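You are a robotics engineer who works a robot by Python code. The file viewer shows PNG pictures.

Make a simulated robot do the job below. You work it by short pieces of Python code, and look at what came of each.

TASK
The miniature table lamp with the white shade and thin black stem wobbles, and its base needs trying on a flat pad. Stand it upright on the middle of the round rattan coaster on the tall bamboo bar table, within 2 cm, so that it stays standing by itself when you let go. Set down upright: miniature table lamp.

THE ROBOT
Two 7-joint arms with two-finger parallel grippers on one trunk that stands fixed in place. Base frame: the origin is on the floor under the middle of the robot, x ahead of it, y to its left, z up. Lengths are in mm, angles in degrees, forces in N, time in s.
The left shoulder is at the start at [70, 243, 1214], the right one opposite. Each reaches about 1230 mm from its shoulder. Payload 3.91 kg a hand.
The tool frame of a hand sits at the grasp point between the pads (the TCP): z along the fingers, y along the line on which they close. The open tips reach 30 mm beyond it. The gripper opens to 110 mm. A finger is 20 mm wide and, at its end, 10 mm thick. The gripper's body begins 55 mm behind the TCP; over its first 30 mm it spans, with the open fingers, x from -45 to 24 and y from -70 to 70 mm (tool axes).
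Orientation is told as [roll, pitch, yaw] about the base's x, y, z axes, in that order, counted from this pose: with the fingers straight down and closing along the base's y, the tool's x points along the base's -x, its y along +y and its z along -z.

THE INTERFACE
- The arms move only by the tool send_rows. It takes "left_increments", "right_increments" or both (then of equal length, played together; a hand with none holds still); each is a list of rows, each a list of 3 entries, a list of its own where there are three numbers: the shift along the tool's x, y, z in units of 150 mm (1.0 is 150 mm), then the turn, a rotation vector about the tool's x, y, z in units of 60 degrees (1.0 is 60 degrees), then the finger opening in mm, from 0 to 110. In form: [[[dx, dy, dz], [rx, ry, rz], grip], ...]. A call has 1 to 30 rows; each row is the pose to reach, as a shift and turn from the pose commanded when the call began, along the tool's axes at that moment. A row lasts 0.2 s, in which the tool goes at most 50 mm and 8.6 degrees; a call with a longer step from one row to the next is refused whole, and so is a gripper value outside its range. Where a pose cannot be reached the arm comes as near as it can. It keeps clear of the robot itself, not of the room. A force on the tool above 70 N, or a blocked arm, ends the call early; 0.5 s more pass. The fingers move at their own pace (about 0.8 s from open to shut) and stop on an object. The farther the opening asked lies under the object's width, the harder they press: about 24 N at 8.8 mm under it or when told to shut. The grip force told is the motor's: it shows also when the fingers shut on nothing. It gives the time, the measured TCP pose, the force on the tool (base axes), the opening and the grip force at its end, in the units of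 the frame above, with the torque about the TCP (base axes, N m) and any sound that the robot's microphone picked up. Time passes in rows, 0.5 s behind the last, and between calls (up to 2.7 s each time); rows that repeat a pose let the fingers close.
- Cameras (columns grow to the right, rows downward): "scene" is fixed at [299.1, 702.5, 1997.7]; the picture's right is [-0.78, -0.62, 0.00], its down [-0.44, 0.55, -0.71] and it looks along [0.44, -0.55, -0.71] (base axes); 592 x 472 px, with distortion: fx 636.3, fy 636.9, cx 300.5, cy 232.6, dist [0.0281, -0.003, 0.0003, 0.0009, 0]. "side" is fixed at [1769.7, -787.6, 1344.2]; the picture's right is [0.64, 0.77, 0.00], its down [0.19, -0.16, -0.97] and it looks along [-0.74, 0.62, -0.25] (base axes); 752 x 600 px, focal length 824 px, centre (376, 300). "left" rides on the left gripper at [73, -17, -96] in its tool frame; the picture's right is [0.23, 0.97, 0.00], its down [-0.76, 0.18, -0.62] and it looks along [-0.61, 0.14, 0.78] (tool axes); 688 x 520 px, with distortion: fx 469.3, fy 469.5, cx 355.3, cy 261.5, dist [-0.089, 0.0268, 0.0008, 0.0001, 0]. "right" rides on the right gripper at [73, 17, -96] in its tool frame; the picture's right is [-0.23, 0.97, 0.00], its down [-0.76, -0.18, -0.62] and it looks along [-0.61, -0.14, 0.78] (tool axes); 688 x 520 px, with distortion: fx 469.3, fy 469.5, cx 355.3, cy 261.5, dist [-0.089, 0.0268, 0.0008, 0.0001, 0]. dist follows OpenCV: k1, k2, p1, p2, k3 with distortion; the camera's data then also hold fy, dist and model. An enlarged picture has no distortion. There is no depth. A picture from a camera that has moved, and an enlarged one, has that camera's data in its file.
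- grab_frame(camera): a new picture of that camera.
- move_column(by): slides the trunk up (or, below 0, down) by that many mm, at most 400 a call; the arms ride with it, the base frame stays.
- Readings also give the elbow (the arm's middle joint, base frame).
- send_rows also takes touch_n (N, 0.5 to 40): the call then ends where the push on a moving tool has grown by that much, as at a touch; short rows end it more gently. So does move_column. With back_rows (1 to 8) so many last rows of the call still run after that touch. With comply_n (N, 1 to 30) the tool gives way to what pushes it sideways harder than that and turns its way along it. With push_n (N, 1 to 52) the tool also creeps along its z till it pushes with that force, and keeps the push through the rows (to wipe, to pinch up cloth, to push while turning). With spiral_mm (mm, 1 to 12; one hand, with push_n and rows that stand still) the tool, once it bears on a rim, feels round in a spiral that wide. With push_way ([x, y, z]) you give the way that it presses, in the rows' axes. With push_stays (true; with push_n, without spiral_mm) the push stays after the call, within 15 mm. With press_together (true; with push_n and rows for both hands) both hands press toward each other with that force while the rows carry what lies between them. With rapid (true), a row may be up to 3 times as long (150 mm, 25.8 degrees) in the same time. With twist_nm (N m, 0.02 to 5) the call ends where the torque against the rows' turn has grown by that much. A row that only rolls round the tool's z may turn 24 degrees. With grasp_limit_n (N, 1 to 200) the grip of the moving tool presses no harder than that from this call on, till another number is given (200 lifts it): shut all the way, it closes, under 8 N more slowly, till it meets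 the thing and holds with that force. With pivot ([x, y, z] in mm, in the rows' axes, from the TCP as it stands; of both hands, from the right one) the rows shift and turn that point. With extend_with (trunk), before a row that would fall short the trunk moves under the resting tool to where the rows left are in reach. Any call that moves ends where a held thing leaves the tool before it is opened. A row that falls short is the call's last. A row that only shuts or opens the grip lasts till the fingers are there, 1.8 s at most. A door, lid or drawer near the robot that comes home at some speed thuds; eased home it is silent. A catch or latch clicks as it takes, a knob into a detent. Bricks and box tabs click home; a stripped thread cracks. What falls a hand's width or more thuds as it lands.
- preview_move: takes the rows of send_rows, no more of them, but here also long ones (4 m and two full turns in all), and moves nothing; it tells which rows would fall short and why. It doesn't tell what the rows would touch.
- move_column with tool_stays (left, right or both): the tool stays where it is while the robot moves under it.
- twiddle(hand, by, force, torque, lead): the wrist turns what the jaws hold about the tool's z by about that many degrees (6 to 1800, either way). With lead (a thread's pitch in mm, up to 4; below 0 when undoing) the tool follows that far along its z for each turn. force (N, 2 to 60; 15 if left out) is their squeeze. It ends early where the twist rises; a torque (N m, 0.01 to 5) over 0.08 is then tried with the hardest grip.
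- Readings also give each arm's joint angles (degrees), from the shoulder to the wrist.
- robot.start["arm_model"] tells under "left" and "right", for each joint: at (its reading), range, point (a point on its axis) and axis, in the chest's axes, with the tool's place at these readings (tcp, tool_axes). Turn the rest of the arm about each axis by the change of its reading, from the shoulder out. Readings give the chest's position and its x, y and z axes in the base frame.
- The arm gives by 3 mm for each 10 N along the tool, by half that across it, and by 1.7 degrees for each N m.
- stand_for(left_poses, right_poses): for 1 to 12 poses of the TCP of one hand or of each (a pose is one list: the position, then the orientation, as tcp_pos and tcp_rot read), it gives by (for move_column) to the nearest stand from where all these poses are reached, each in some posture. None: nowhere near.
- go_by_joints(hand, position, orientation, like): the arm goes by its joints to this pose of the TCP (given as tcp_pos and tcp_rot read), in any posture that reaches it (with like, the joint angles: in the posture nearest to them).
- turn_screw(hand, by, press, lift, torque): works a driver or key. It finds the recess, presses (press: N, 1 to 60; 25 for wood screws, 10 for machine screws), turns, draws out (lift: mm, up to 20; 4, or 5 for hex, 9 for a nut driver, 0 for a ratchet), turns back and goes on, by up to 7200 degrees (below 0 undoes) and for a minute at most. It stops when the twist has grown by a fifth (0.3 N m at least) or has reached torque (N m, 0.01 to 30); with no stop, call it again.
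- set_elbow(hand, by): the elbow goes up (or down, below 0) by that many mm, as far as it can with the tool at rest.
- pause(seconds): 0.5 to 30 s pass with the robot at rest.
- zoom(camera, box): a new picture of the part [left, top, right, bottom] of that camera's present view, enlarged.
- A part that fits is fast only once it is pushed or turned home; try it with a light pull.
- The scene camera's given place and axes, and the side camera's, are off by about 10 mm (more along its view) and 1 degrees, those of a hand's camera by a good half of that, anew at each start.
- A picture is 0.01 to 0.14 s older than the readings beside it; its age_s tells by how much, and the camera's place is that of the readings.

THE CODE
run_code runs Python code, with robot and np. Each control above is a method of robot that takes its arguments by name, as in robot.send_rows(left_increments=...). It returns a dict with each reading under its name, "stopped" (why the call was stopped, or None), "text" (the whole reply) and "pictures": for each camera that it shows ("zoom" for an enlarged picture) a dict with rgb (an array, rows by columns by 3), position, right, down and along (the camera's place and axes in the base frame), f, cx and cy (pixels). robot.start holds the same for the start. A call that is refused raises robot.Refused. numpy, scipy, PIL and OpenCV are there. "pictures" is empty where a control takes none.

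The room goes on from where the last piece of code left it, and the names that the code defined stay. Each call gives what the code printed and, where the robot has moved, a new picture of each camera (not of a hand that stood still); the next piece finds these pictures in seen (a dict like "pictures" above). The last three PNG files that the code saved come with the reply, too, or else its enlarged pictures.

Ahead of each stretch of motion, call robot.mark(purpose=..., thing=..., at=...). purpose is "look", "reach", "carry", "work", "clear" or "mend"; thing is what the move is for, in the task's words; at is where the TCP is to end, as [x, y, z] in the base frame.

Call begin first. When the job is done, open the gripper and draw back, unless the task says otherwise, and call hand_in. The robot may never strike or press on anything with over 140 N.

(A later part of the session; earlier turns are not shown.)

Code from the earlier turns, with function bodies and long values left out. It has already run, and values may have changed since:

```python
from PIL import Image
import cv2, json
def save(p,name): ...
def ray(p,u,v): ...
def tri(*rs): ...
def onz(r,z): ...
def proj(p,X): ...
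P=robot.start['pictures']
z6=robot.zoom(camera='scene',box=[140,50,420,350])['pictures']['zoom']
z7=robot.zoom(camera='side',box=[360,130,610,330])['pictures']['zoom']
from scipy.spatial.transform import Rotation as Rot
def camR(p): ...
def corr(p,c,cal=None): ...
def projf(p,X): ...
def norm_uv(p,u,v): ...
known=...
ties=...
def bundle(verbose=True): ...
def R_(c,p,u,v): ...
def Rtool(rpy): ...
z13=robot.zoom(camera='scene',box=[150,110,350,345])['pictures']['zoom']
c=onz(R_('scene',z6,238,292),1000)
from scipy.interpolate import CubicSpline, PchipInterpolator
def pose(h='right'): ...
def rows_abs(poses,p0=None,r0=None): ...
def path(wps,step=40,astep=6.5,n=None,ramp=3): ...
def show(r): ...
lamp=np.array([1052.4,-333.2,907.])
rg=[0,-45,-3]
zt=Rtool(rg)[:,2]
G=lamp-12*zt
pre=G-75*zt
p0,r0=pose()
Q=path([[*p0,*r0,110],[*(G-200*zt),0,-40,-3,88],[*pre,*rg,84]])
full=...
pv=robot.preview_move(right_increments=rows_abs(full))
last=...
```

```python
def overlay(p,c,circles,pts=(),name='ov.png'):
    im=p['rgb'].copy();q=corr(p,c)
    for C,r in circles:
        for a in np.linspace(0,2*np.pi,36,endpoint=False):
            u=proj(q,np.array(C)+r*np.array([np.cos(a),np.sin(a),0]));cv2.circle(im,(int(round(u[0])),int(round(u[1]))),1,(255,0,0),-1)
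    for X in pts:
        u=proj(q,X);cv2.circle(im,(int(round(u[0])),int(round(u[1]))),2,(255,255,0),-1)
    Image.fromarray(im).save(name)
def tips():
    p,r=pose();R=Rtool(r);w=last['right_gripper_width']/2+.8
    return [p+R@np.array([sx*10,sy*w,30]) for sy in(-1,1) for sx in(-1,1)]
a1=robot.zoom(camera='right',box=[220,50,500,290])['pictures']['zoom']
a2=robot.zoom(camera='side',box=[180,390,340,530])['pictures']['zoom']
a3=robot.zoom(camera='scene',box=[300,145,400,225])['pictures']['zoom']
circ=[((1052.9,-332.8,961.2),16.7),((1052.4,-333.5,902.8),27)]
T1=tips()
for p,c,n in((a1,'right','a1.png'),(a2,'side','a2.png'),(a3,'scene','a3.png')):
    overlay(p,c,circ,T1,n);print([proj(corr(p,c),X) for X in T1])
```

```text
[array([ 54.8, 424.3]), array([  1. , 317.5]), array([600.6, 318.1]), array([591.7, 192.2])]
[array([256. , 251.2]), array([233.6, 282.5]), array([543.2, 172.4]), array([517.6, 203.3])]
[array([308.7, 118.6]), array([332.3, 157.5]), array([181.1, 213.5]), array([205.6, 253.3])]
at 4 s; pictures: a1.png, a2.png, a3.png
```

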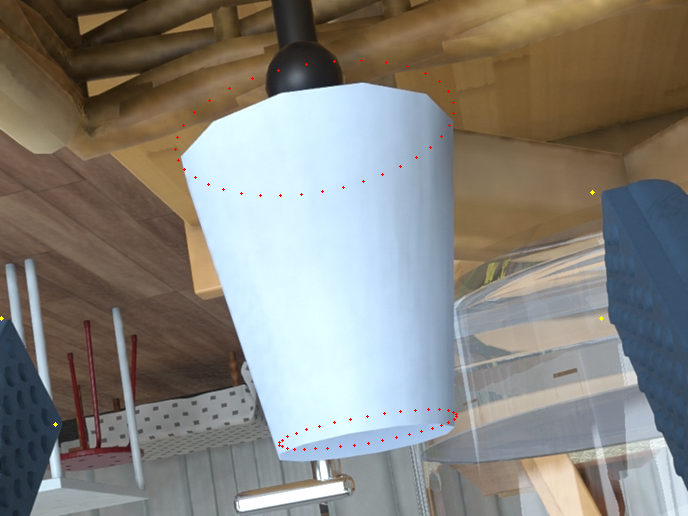

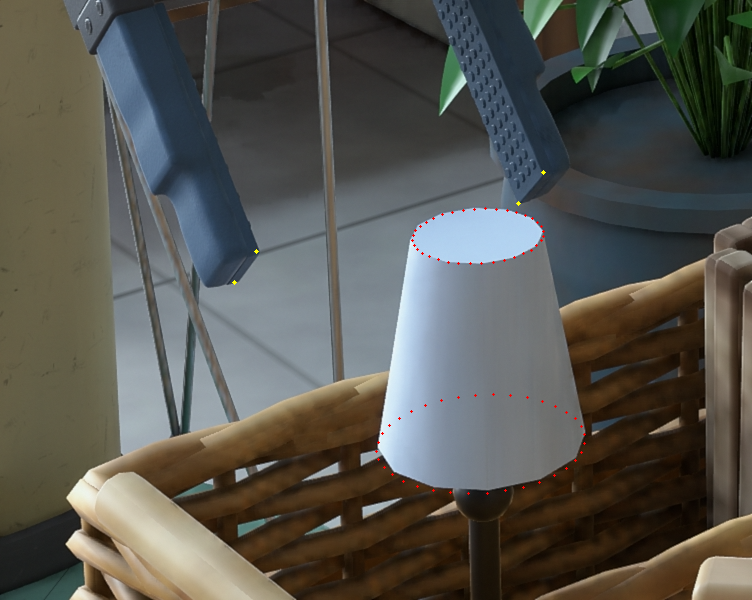

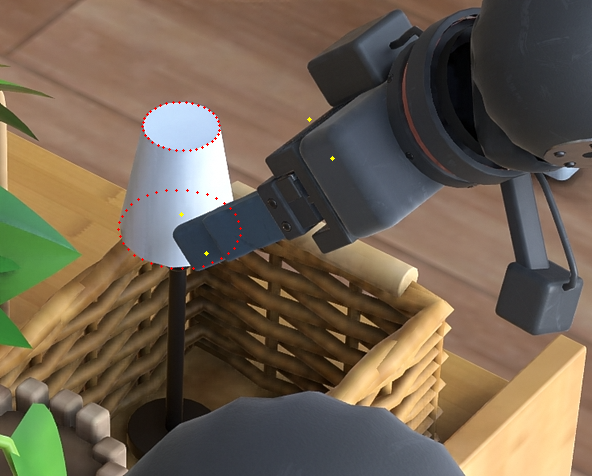

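```python
ties['shade'].append(('right',a1,367,441))
known+= [('side',a2,256,251,T1[0],1.2),('side',a2,544,172,T1[2],1.2),('side',a2,518,203,T1[3],1.2)]
p,r=pose();R=Rtool(r)
known+= [('scene',a3,183,251,p+R@np.array([0,51.5,30]),1.2)]
PT=bundle()
lamp=np.array([PT['shade'][0],PT['shade'][1],PT['shade'][2]-58+4.5])
G=lamp-12*zt;print(G)
F0=np.array(last['right_wrist_force'])
p0,r0=pose()
Q=path([[*p0,*r0,84],[*G,*rg,76]],step=18,ramp=2)
robot.mark(purpose='reach',thing='miniature table lamp',at=G.round().tolist())
Q=list(Q)+[[*G,*rg,76],[*G,*rg,0]]
last=robot.send_rows(right_increments=rows_abs(Q),grasp_limit_n=12);show(last)
b1=robot.zoom(camera='side',box=[180,390,340,530])['pictures']['zoom']
b2=robot.zoom(camera='scene',box=[300,145,400,225])['pictures']['zoom']
```

```text
scene [ 2.76 11.01  0.39  0.34 -0.81 -0.06]
side [-1.09 -1.4   4.72 -0.14 -0.37 -0.09]
right [ 3.68  1.27  0.98  0.01  0.18 -0.01]
left [-0. -0. -0.  0.  0.  0.]
shade [1054.9 -334.   962.8] [1.6 1.  0.9]
coaster [1028.3  318.6  998. ] [1.9 2.  1.6]
panel_a [ 920.3 -475.2  810.5] [1.5 1.2 1.3]
panel_b [ 933.9 -475.   810.9] [1.5 1.2 1.3]
base [1053.9 -334.   783.3] [2.5 2.  3. ]
lid [1259.6 -249.5 1142.6] [4.2 4.3 2.7]
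res [-0.1  0.2 -0.4 -0.   0.9  0.  -0.6 -0.2 -0.7 -0.8  0.3  0.9  0.6  1.
 -0.1 -0.2  0.2  0.2  0.1  0.2  0.1  0.   0.1  0.1 -0.2  0.2 -0.1  0.1
 -0.3 -0.7 -0.1 -0.   0.2 -0.3 -0.3 -0.2  0.3  0.1  0.3 -0.1  0.   0.4
 -0.  -0.  -0.2  0.3  0.  -0.1 -0.1  0.   0.2 -0.1 -0.1 -0.2  0.  -0.2
  0.  -0.   0.  -0. ]
[1046.46674373 -333.53678255  917.73589574]
stopped None
clock 7.4
right_tcp_pos [1045.9, -331.8, 919.5]
right_tcp_rot [0.3, -45.1, -3.2]
right_wrist_force [-0.1, -1.3, 2.3]
right_wrist_torque [-0.04, -0.01, 0.01]
right_gripper_width 52.9
right_grip_force 10.3
right_joint angles [71.9, 42.8, -77.4, 79.2, 43.9, -53.7, 50.1]
right_elbow [474.0, -585.4, 1089.7]
left_tcp_pos [588.1, 257.3, 1248.4]
chest position [11.2, 0.2, 1213.4]
at 7 s; pictures: scene, right, side, 030_zoom.png, 031_zoom.png
```

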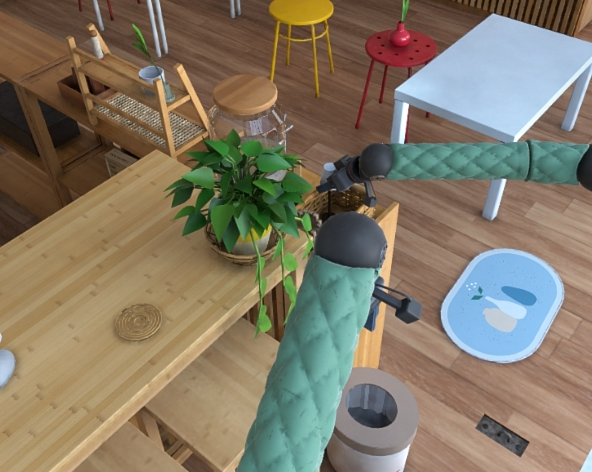

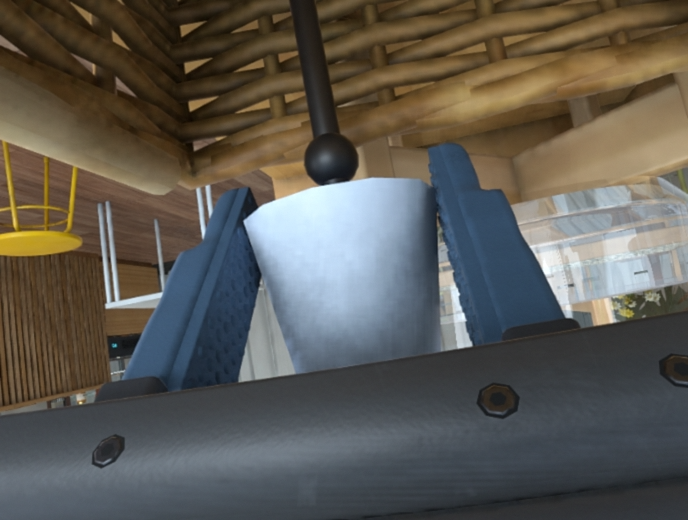

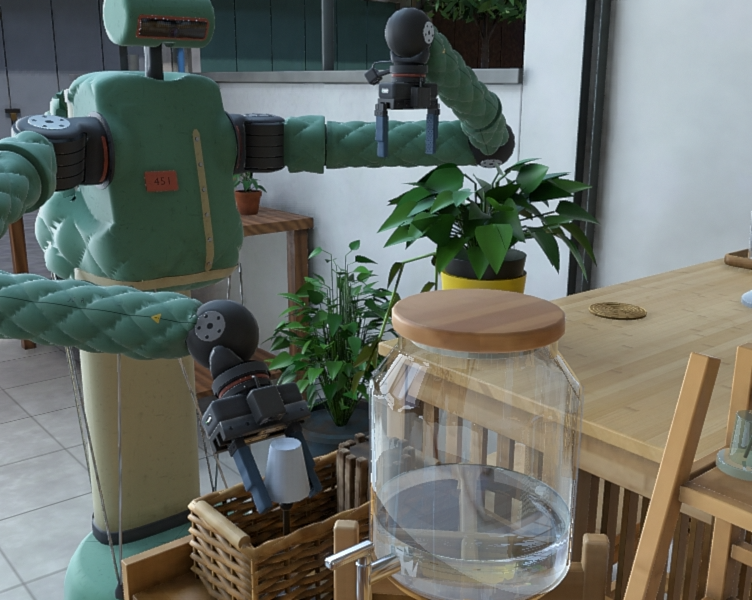

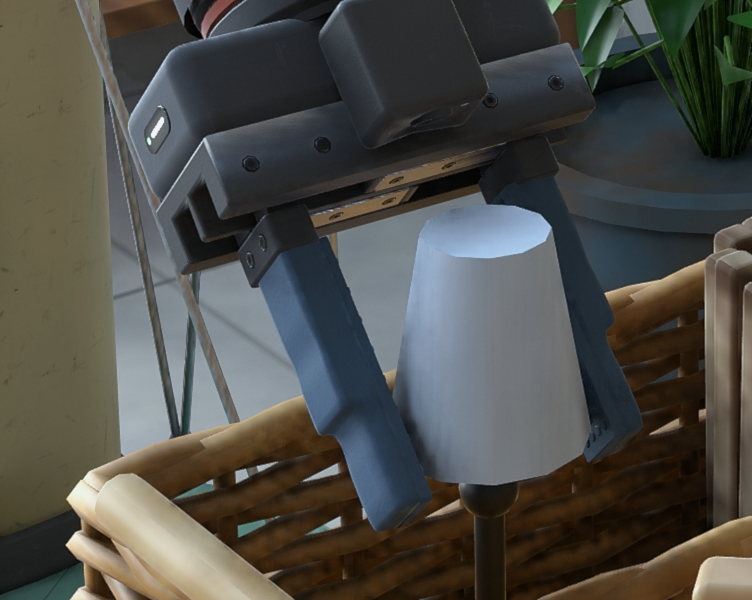

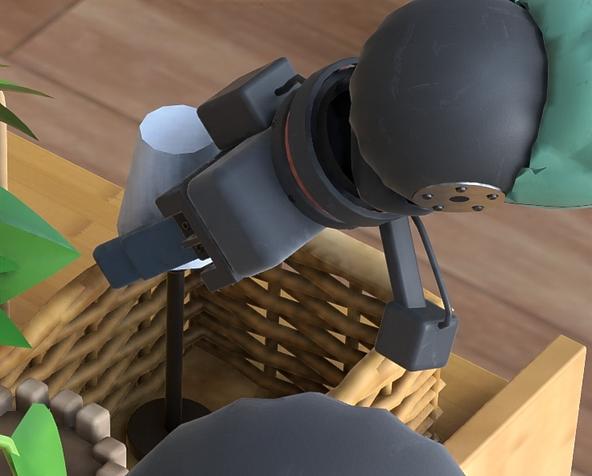

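```python
grip_pic=seen['right'];Ggrip=pose()
p0,r0=pose()
robot.mark(purpose='carry',thing='miniature table lamp',at=[1020,315,1139])
Q=path([[*p0,*r0,0],[p0[0]-3,p0[1],p0[2]+110,*r0,0],[p0[0]-18,p0[1]+2,p0[2]+210,*r0,0]],step=28,ramp=3)
last=robot.send_rows(right_increments=rows_abs(Q));show(last)
p,r=pose();c=p+[9,0,-50]
u=proj(corr(P['side'],'side'),c);c1=robot.zoom(camera='side',box=[int(u[0]-150),int(u[1]-120),int(u[0]+150),int(u[1]+120)])['pictures']['zoom']
u=proj(corr(P['scene'],'scene'),c);c2=robot.zoom(camera='scene',box=[int(u[0]-60),int(u[1]-48),int(u[0]+60),int(u[1]+48)])['pictures']['zoom']
```

```text
stopped None
clock 9.9
right_tcp_pos [1028.4, -330.3, 1125.7]
right_tcp_rot [0.4, -45.1, -3.3]
right_wrist_force [0.0, 0.5, -0.6]
right_wrist_torque [0.02, -0.03, 0.01]
right_gripper_width 52.9
right_grip_force 10.3
right_joint angles [83.6, 45.3, -74.1, 85.1, 53.5, -66.8, 45.4]
right_elbow [474.9, -605.1, 1178.3]
left_tcp_pos [588.4, 257.1, 1248.3]
chest position [12.2, -0.7, 1214.6]
at 10 s; pictures: scene, right, side, 034_zoom.png, 035_zoom.png
```

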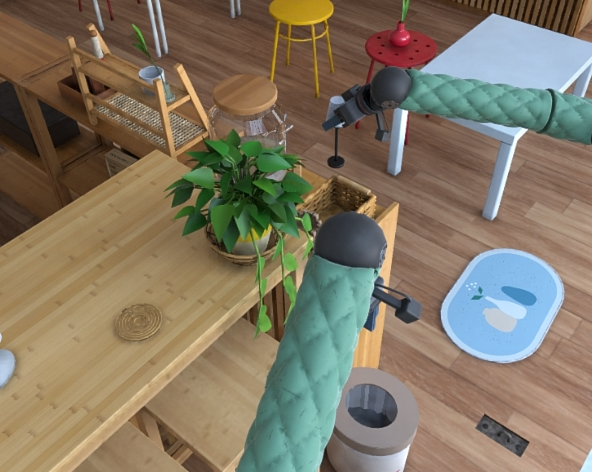

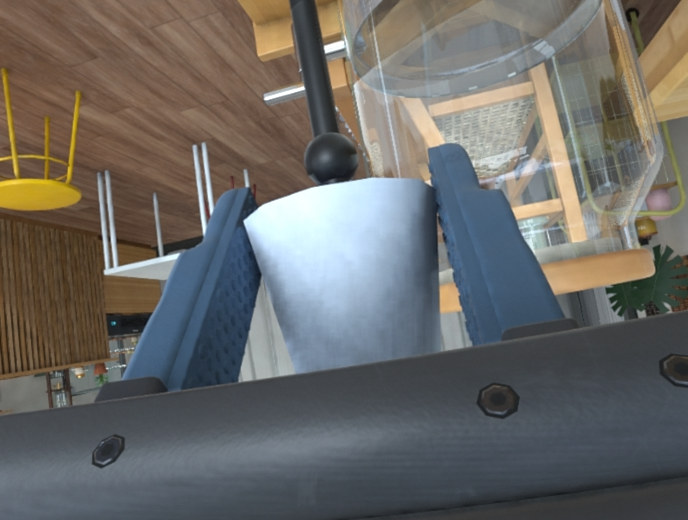

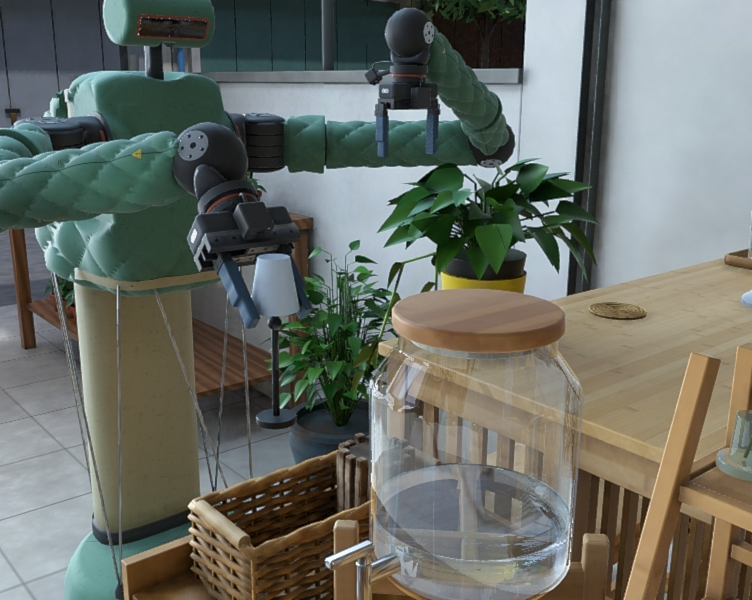

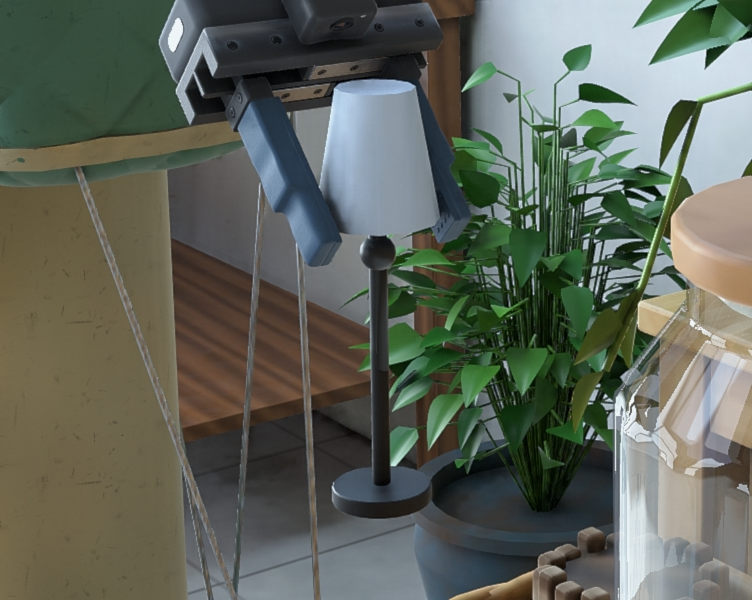

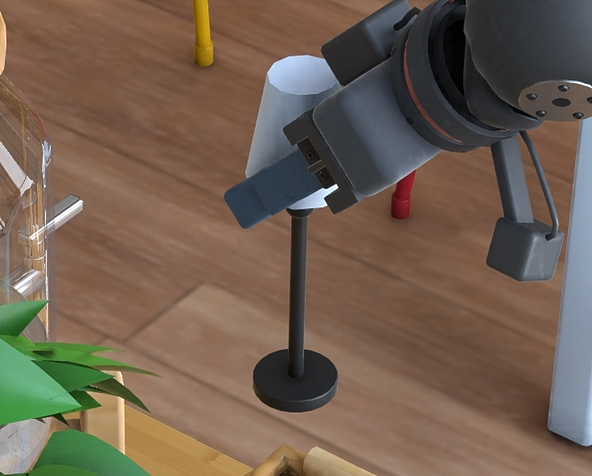

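```python
top,e1=tri(R_('side',c1,375,87),R_('scene',c2,303,75))
bt,e2=tri(R_('side',c1,381.5,485),R_('scene',c2,295.5,375))
ax=(top-bt)/np.linalg.norm(top-bt);print(top,bt,e1,e2,np.linalg.norm(top-bt),np.degrees(ax[:2]))
p0,r0=pose();R0=Rtool(r0)
bot=bt-7.3*ax
bot_t=R0.T@(bot-p0);ax_t=R0.T@ax;print('bottom rel',bot-p0,bot_t)
def upright(yaw):
    Rn=Rtool([r0[0],r0[1],yaw]);a=Rn@ax_t
    v=np.cross(a,[0,0,1]);Rn=Rot.from_rotvec(v).as_matrix()@Rn
    return Rot.from_matrix(Rn@np.diag([-1,1,-1])).as_euler('xyz',degrees=True)
rp=upright(22);print(rp)
CO=PT['coaster'];PL=CO-Rtool(rp)@bot_t;print('place',PL)
wps=[[*p0,*r0,0],[975,-275,1330,0,-45,0,0],[925,5,1440,0,-45,11,0],[990,275,1375,*rp[:2],20,0],[PL[0],PL[1],PL[2]+95,*rp,0],[PL[0],PL[1],PL[2]+30,*rp,0]]
Q=path(wps,step=43,ramp=3);print(len(Q),np.linalg.norm(np.diff(Q[:,:3],axis=0),axis=1).max())
for q in Q:
    R=Rtool(q[3:6]);b=q[:3]+R@bot_t;w=q[:3]-190*R[:,2]
    print(q[:6].round(),'base: r from plant',round(np.hypot(b[0]-1022,b[1]-15)),'z',round(b[2]),'wrist-left',round(np.hypot(w[0]-580,w[1]-256)))
print(robot.preview_move(right_increments=rows_abs(Q))['text'])
```

```text
[1037.7 -329.  1169.7] [1037.  -331.5  990. ] [0.4, 0.4] [0.1, 0.1] 179.7187524995653 [0.22316561 0.79702005]
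bottom rel [   8.57156668   -1.30154756 -142.99923829] [ 95.19877919  -1.55332543 107.04544621]
[  1.54894235 -45.27116762  21.18493338]
place [1020.29435179  314.12618651 1140.99301716]
28 41.5706654475409
[1027. -330. 1132.    0.  -45.   -3.] base: r from plant 347 z 989 wrist-left 659
[1022. -329. 1153.    0.  -45.   -3.] base: r from plant 346 z 1010 wrist-left 656
[1014. -326. 1186.    0.  -45.   -3.] base: r from plant 342 z 1043 wrist-left 649
[1004. -318. 1226.    0.  -45.   -2.] base: r from plant 335 z 1083 wrist-left 639
[ 995. -307. 1265.    0.  -45.   -2.] base: r from plant 324 z 1122 wrist-left 626
[ 9.840e+02 -2.920e+02  1.302e+03  0.000e+00 -4.500e+01 -1.000e+00] base: r from plant 310 z 1159 wrist-left 609
[ 973. -271. 1336.    0.  -45.    0.] base: r from plant 290 z 1193 wrist-left 587
[ 962. -240. 1362.    0.  -45.    2.] base: r from plant 262 z 1219 wrist-left 558
[ 953. -206. 1383.    0.  -45.    3.] base: r from plant 230 z 1240 wrist-left 526
[ 945. -169. 1400.    0.  -45.    5.] base: r from plant 197 z 1257 wrist-left 493
[ 938. -130. 1415.    0.  -45.    6.] base: r from plant 164 z 1272 wrist-left 459
[ 932.  -91. 1426.    0.  -45.    7.] base: r from plant 134 z 1283 wrist-left 425
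[ 928.  -50. 1435.    0.  -45.    9.] base: r from plant 108 z 1292 wrist-left 392
[ 925.   -9. 1440.    0.  -45.   10.] base: r from plant 92 z 1297 wrist-left 360
[ 926.   32. 1439.    0.  -45.   12.] base: r from plant 89 z 1296 wrist-left 331
[ 931.   73. 1436.    0.  -45.   13.] base: r from plant 101 z 1293 wrist-left 308
[ 939.  114. 1430.    0.  -45.   15.] base: r from plant 125 z 1287 wrist-left 290
[ 9.480e+02  1.540e+02  1.423e+03  1.000e+00 -4.500e+01  1.600e+01] base: r from plant 155 z 1280 wrist-left 279
[ 9.590e+02  1.930e+02  1.413e+03  1.000e+00 -4.500e+01  1.700e+01] base: r from plant 189 z 1270 wrist-left 273
[ 9.710e+02  2.300e+02  1.401e+03  1.000e+00 -4.500e+01  1.900e+01] base: r from plant 223 z 1258 wrist-left 275
[ 985.  265. 1383.    2.  -45.   20.] base: r from plant 256 z 1240 wrist-left 283
[ 999.  289. 1352.    2.  -45.   20.] base: r from plant 279 z 1209 wrist-left 295
[1010.  302. 1315.    2.  -45.   21.] base: r from plant 292 z 1172 wrist-left 305
[1017.  311. 1275.    2.  -45.   21.] base: r from plant 300 z 1132 wrist-left 313
[1020.  314. 1233.    2.  -45.   21.] base: r from plant 304 z 1090 wrist-left 316
[1020.  314. 1199.    2.  -45.   21.] base: r from plant 304 z 1056 wrist-left 316
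[1020.  314. 1178.    2.  -45.   21.] base: r from plant 304 z 1035 wrist-left 316
[1020.  314. 1171.    2.  -45.   21.] base: r from plant 304 z 1028 wrist-left 316
every row is in reach
at 10 s; pictures: scene, side
```

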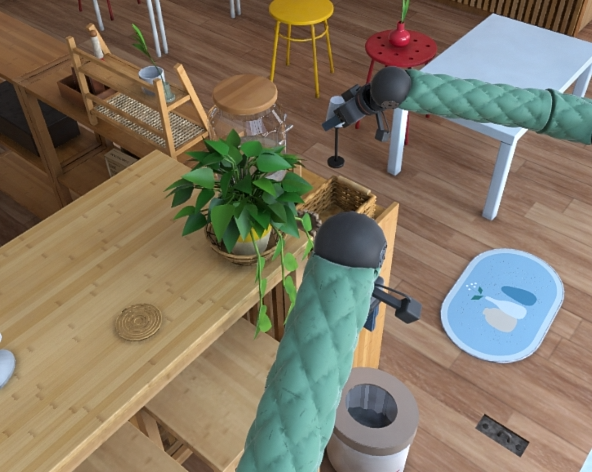

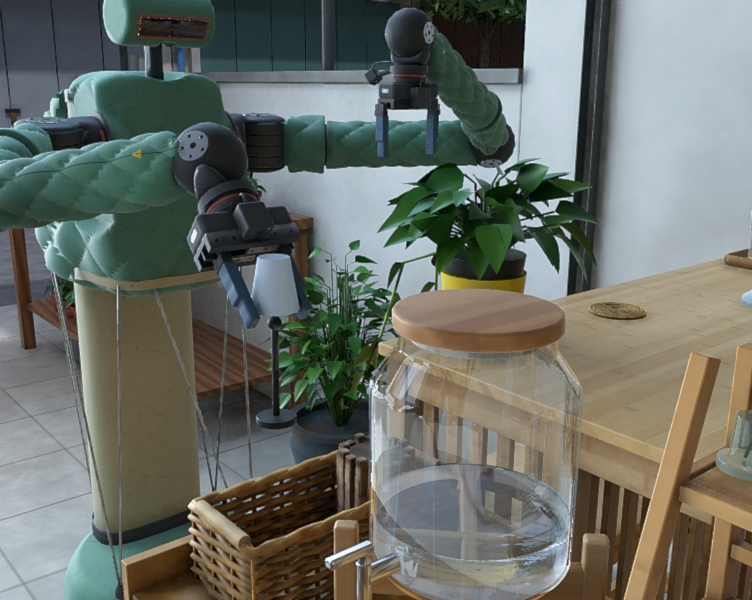

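```python
A=[(122,163),(122,179),(137,198),(140,221),(158,256),(232,266),(257,290),(183,212),(158,136),(165,86),(283,266),(320,262),(397,260),(424,159),(408,188)]
B=[(700,171),(635,128),(720,282),(712,411),(682,457),(598,433),(641,199),(545,85),(566,233),(52,308),(71,353),(83,226),(130,160),(138,358)]
for a in A:
    for b in B:
        X,e=tri(R_('scene',z13,*a),R_('side',z7,*b))
        if e[0]<2.0: print(a,b,X,e[0],round(np.hypot(X[0]-1022,X[1]-15)))
R=Rtool(rp)
for v in ([24,-70,-55],[-45,-70,-55],[24,-75,-100],[73,0,-96],[0,-55,30]): print(v,(PL+R@np.array(v)).round())
```

```text
(122, 163) (700, 171) [1073.   168.6 1208.4] 0.5 162
(122, 179) (720, 282) [1100.4  152.6 1162.3] 0.3 158
(137, 198) (635, 128) [1012.1  200.9 1221.6] 1.1 186
(137, 198) (712, 411) [1118.6  127.3 1109.1] 0.2 148
(140, 221) (641, 199) [1019.2  198.5 1187.9] 0.4 184
(183, 212) (598, 433) [1077.4  102.8 1095.6] 1.7 104
(183, 212) (545, 85) [ 954.1  200.  1238.1] 0.6 197
(183, 212) (566, 233) [1009.1  156.1 1174.1] 0.8 142
(158, 136) (641, 199) [1082.4  114.8 1201.1] 0.1 117
(165, 86) (635, 128) [1098.8   84.9 1235.4] 0.7 104
(165, 86) (712, 411) [1202.3    6.1 1139.5] 1.7 181
(165, 86) (641, 199) [1123.6   63.  1209.9] 1.7 112
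(424, 159) (83, 226) [ 877.5  -36.9 1180.2] 0.0 154
[24, -70, -55] [ 995.  228. 1161.]
[-45, -70, -55] [1040.  245. 1210.]
[24, -75, -100] [ 968.  210. 1193.]
[73, 0, -96] [ 910.  269. 1157.]
[0, -55, 30] [1061.  272. 1119.]
at 10 s; pictures: none, as the robot has not moved
```

```python
rp=upright(15);PL=CO-Rtool(rp)@bot_t;print(rp,PL)
wps=[[*p0,*r0,0],[972,-278,1335,0,-45,-1,0],[920,5,1445,0.5,-45,8,0],[988,282,1385,*rp[:2],13.5,0],[PL[0],PL[1],PL[2]+95,*rp,0],[PL[0],PL[1],PL[2]+22,*rp,0]]
Q=path(wps,step=43,ramp=3);print(len(Q))
pv=robot.preview_move(right_increments=rows_abs(Q))['text'];print(pv)
if 'every row is in reach' in pv:
    robot.mark(purpose='carry',thing='miniature table lamp',at=PL.round().tolist())
    last=robot.send_rows(right_increments=rows_abs(Q));show(last)
    c=CO+[0,0,100]
    u=proj(corr(P['side'],'side'),c);d1=robot.zoom(camera='side',box=[int(u[0]-110),int(u[1]-88),int(u[0]+110),int(u[1]+88)])['pictures']['zoom']
    u=proj(corr(P['scene'],'scene'),c);d2=robot.zoom(camera='scene',box=[int(u[0]-80),int(u[1]-60),int(u[0]+80),int(u[1]+68)])['pictures']['zoom']
```

```text
[  1.54894235 -45.27116762  14.18493338] [1019.80250196  315.12986957 1140.99301716]
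28
every row is in reach
stopped None
clock 16.7
right_tcp_pos [1017.5, 315.1, 1164.0]
right_tcp_rot [1.5, -45.1, 14.4]
right_wrist_force [0.2, 0.0, -0.4]
right_wrist_torque [-0.03, -0.01, 0.02]
right_gripper_width 52.9
right_grip_force 10.3
right_joint angles [91.4, -6.8, -79.9, 54.3, 52.2, -66.6, 50.4]
right_elbow [604.2, -142.0, 1238.2]
left_tcp_pos [588.0, 257.9, 1247.5]
chest position [13.2, 4.8, 1214.1]
at 17 s; pictures: scene, right, side, 041_zoom.png, 042_zoom.png
```

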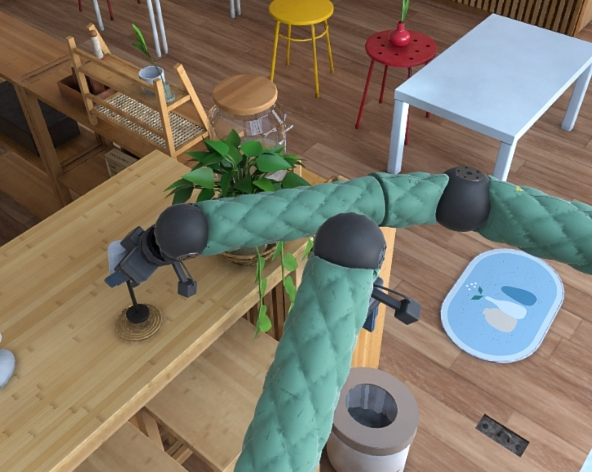

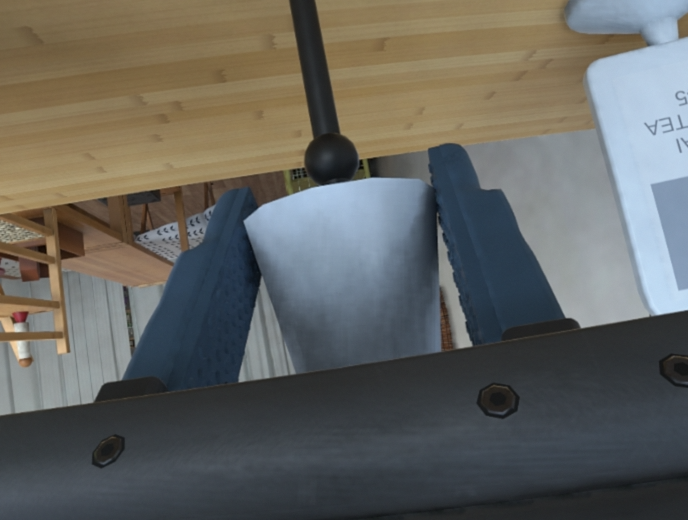

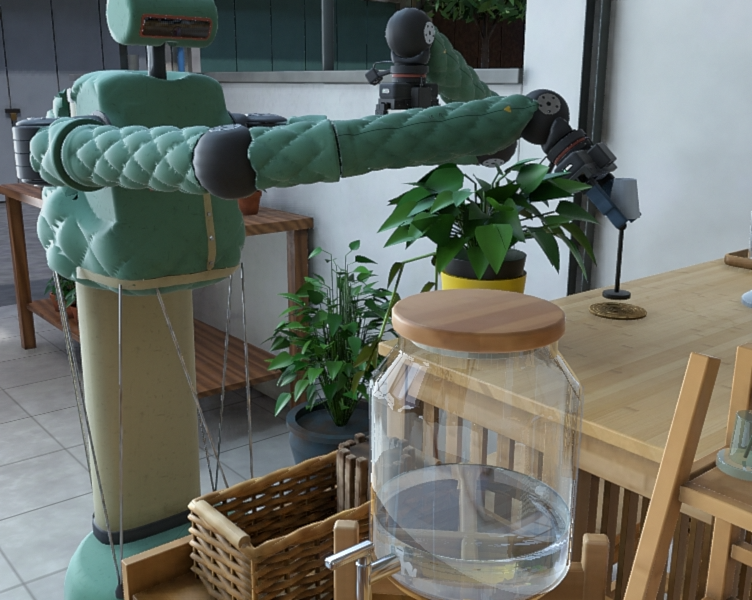

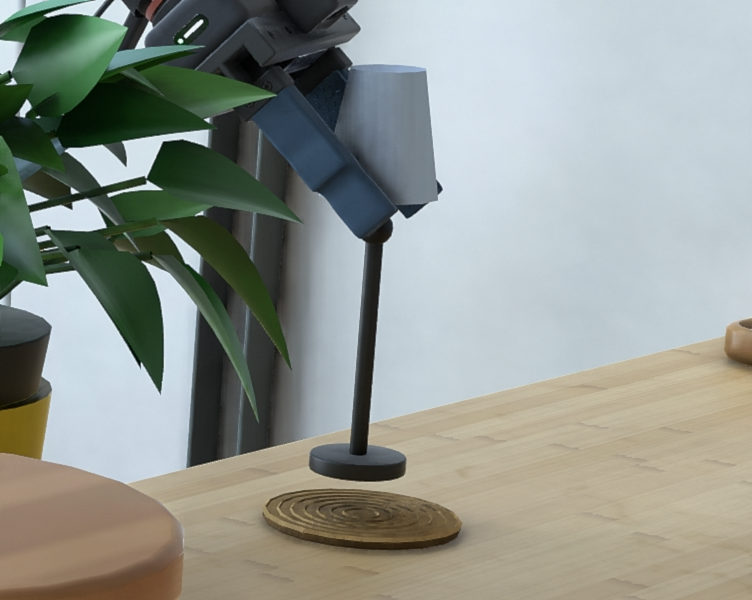

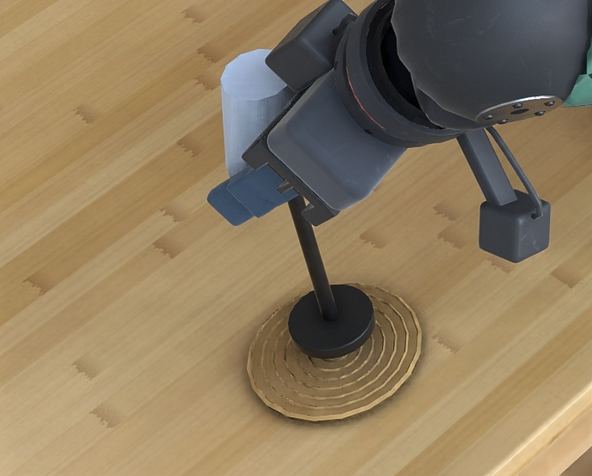

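```python
top,e1=tri(R_('side',d1,388.5,68.5),R_('scene',d2,259,75))
bt,e2=tri(R_('side',d1,358,455),R_('scene',d2,331.5,317))
ax=(top-bt)/np.linalg.norm(top-bt);print(top,bt,e1,e2,np.linalg.norm(top-bt),np.degrees(ax[:2]))
p0,r0=pose();print('pred bottom',p0+Rtool(r0)@bot_t,'meas',bt-7.3*ax,'coaster',CO)
```

```text
[1025.4  316.8 1205.2] [1025.1  316.8 1025.8] [0.2, 0.2] [0.5, 0.5] 179.40025083594514 [0.09581221 0.        ]
pred bottom [1025.54746123  318.45608993 1021.00376592] meas [1025.08779266  316.8        1018.50001021] coaster [1028.25346332  318.6488648   998.02397905]
at 17 s; pictures: none, as the robot has not moved
```

```python
d=CO-(bt-7.3*ax)
Q=[]
for f,dz in [(.3,-3),(.7,-8),(1,-13),(1,-16.5),(1,-18.5),(1,-20),(1,-21),(1,-22),(1,-23)]:
    Q.append([p0[0]+f*d[0],p0[1]+f*d[1],p0[2]+dz,*r0,0])
robot.mark(purpose='carry',thing='miniature table lamp',at=(p0+d).round().tolist())
last=robot.send_rows(right_increments=rows_abs(Q),touch_n=2.5);show(last)
c=CO+[0,0,100]
u=proj(corr(P['side'],'side'),c);bs=[int(u[0]-110),int(u[1]-88),int(u[0]+110),int(u[1]+88)]
u=proj(corr(P['scene'],'scene'),c);bc=[int(u[0]-80),int(u[1]-60),int(u[0]+80),int(u[1]+68)]
e1_=robot.zoom(camera='side',box=bs)['pictures']['zoom'];e2_=robot.zoom(camera='scene',box=bc)['pictures']['zoom']
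```

```text
stopped stopped in row 9 (right hand): the force on the tool changed by as much as was asked; the commanded pose now lies on the row's line, as far along as the tool got
clock 19.2
right_tcp_pos [1020.5, 317.1, 1143.4]
right_tcp_rot [1.4, -45.1, 14.4]
right_wrist_force [0.0, -0.5, 1.9]
right_wrist_torque [0.01, 0.0, 0.0]
right_gripper_width 52.9
right_grip_force 10.2
right_joint angles [90.1, -7.1, -80.2, 53.7, 51.1, -65.6, 50.6]
right_elbow [601.5, -139.4, 1224.5]
left_tcp_pos [588.1, 257.9, 1247.4]
chest position [13.1, 4.7, 1214.1]
at 19 s; pictures: scene, right, side, 045_zoom.png, 046_zoom.png
```

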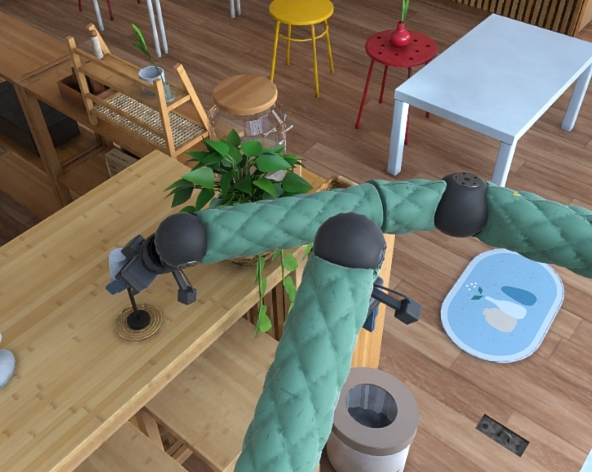

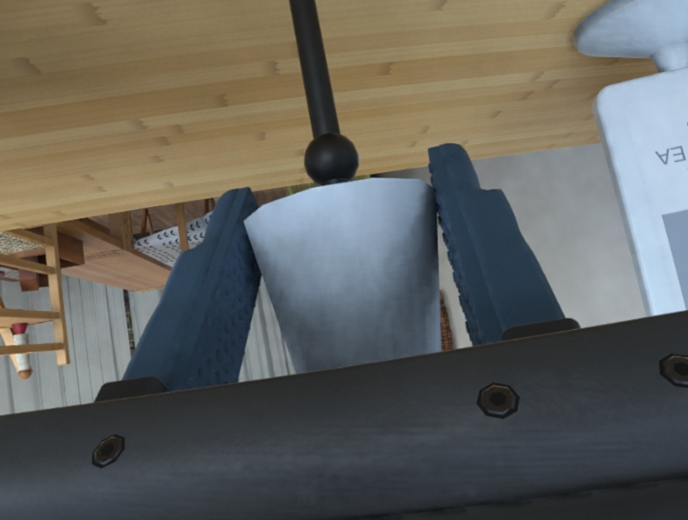

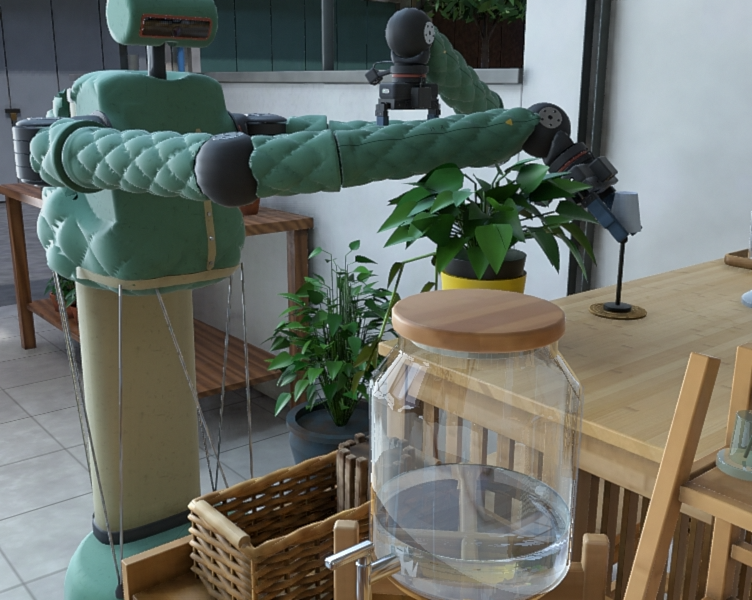

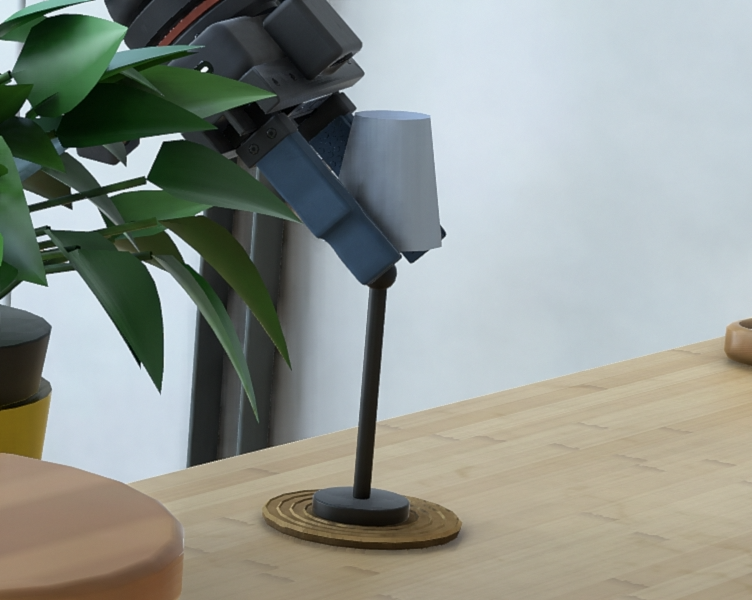

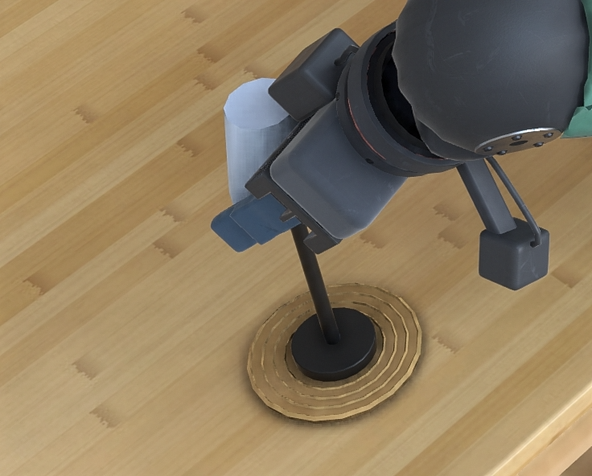

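```python
p0,r0=pose();zt=Rtool(r0)[:,2];E=p0-130*zt
robot.mark(purpose='clear',thing='miniature table lamp',at=E.round().tolist())
Q=[[*p0,*r0,g] for g in (58,70,86)]+list(path([[*p0,*r0,86],[*E,*r0,100]],step=26,ramp=3))
last=robot.send_rows(right_increments=rows_abs(Q));show(last);print([l for l in last['text'].splitlines() if 'sound' in l.lower()])
f1=robot.zoom(camera='side',box=bs)['pictures']['zoom'];f2=robot.zoom(camera='scene',box=bc)['pictures']['zoom']
```

```text
stopped None
clock 22.3
right_tcp_pos [932.0, 290.4, 1233.2]
right_tcp_rot [1.1, -45.4, 14.6]
right_wrist_force [-0.4, 0.3, 0.2]
right_wrist_torque [-0.01, 0.01, 0.01]
right_gripper_width 99.7
right_grip_force 0.1
right_joint angles [94.4, 0.0, -77.8, 72.3, 52.6, -76.7, 57.9]
right_elbow [608.8, -206.2, 1264.8]
left_tcp_pos [588.6, 257.1, 1247.1]
chest position [13.2, 5.5, 1216.4]
[]
at 22 s; pictures: scene, right, side, 049_zoom.png, 050_zoom.png
```

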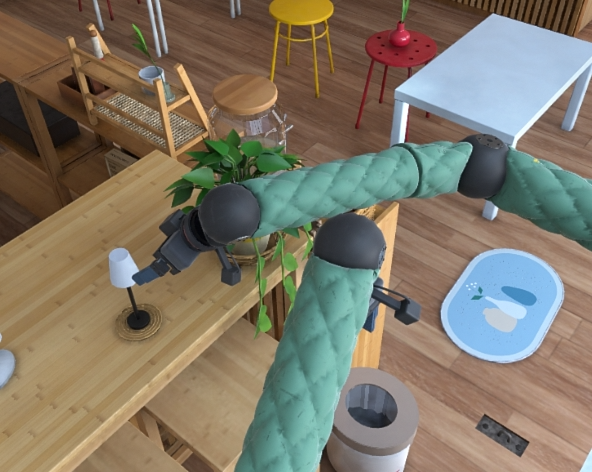

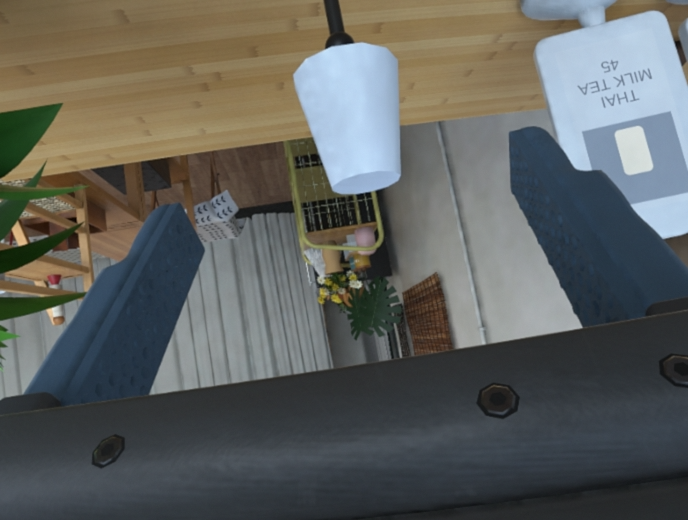

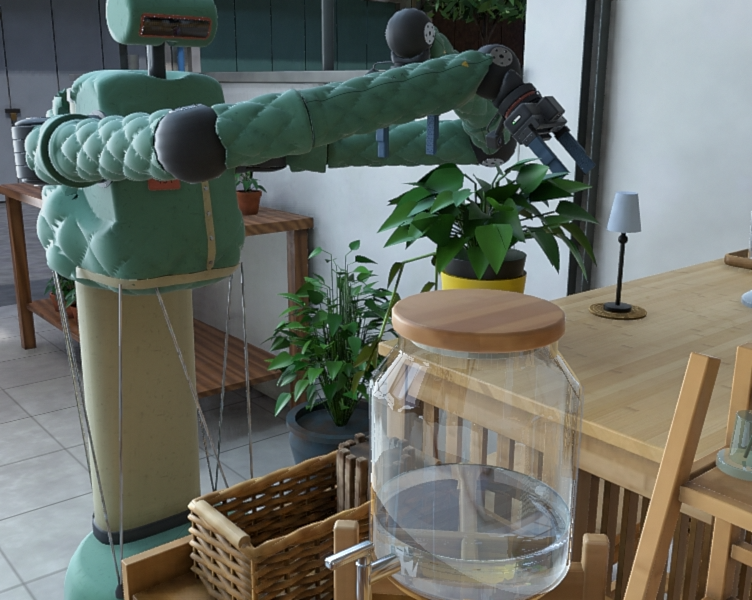

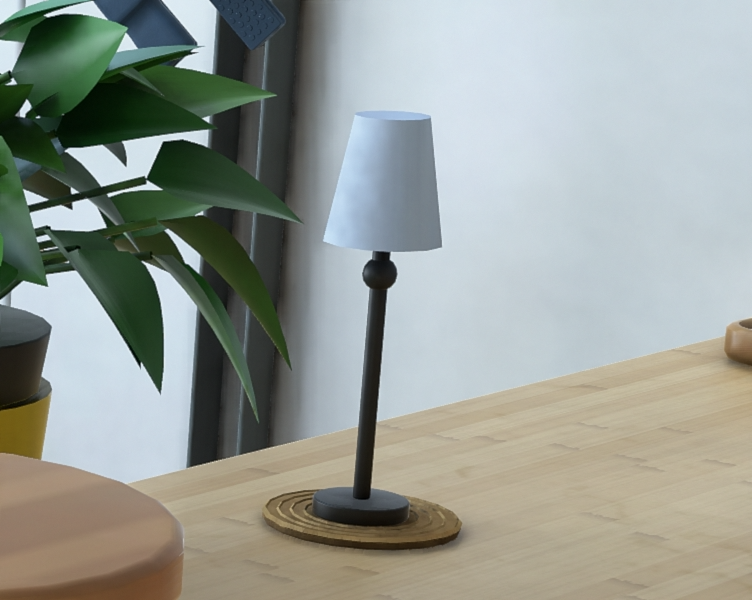

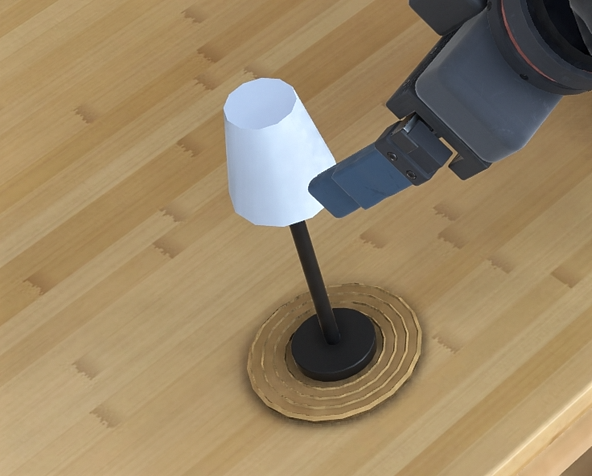

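```python
top,e1=tri(R_('side',f1,392.5,115.5),R_('scene',f2,260,104))
bt,e2=tri(R_('side',f1,361.5,498),R_('scene',f2,333,341))
ax=(top-bt)/np.linalg.norm(top-bt)
print('tilt',np.degrees(ax[:2]),'offset',(bt-7.3*ax-CO).round(1),'tip to shade axis',[round(float(np.linalg.norm(t-top))) for t in tips()])
```

```text
tilt [ 0.35189352 -0.06398064] offset [-0.6 -0.1 -0. ] tip to shade axis [95, 103, 95, 102]
at 22 s; pictures: none, as the robot has not moved
```

Request:
hand_in()

```text
Handed in.
```

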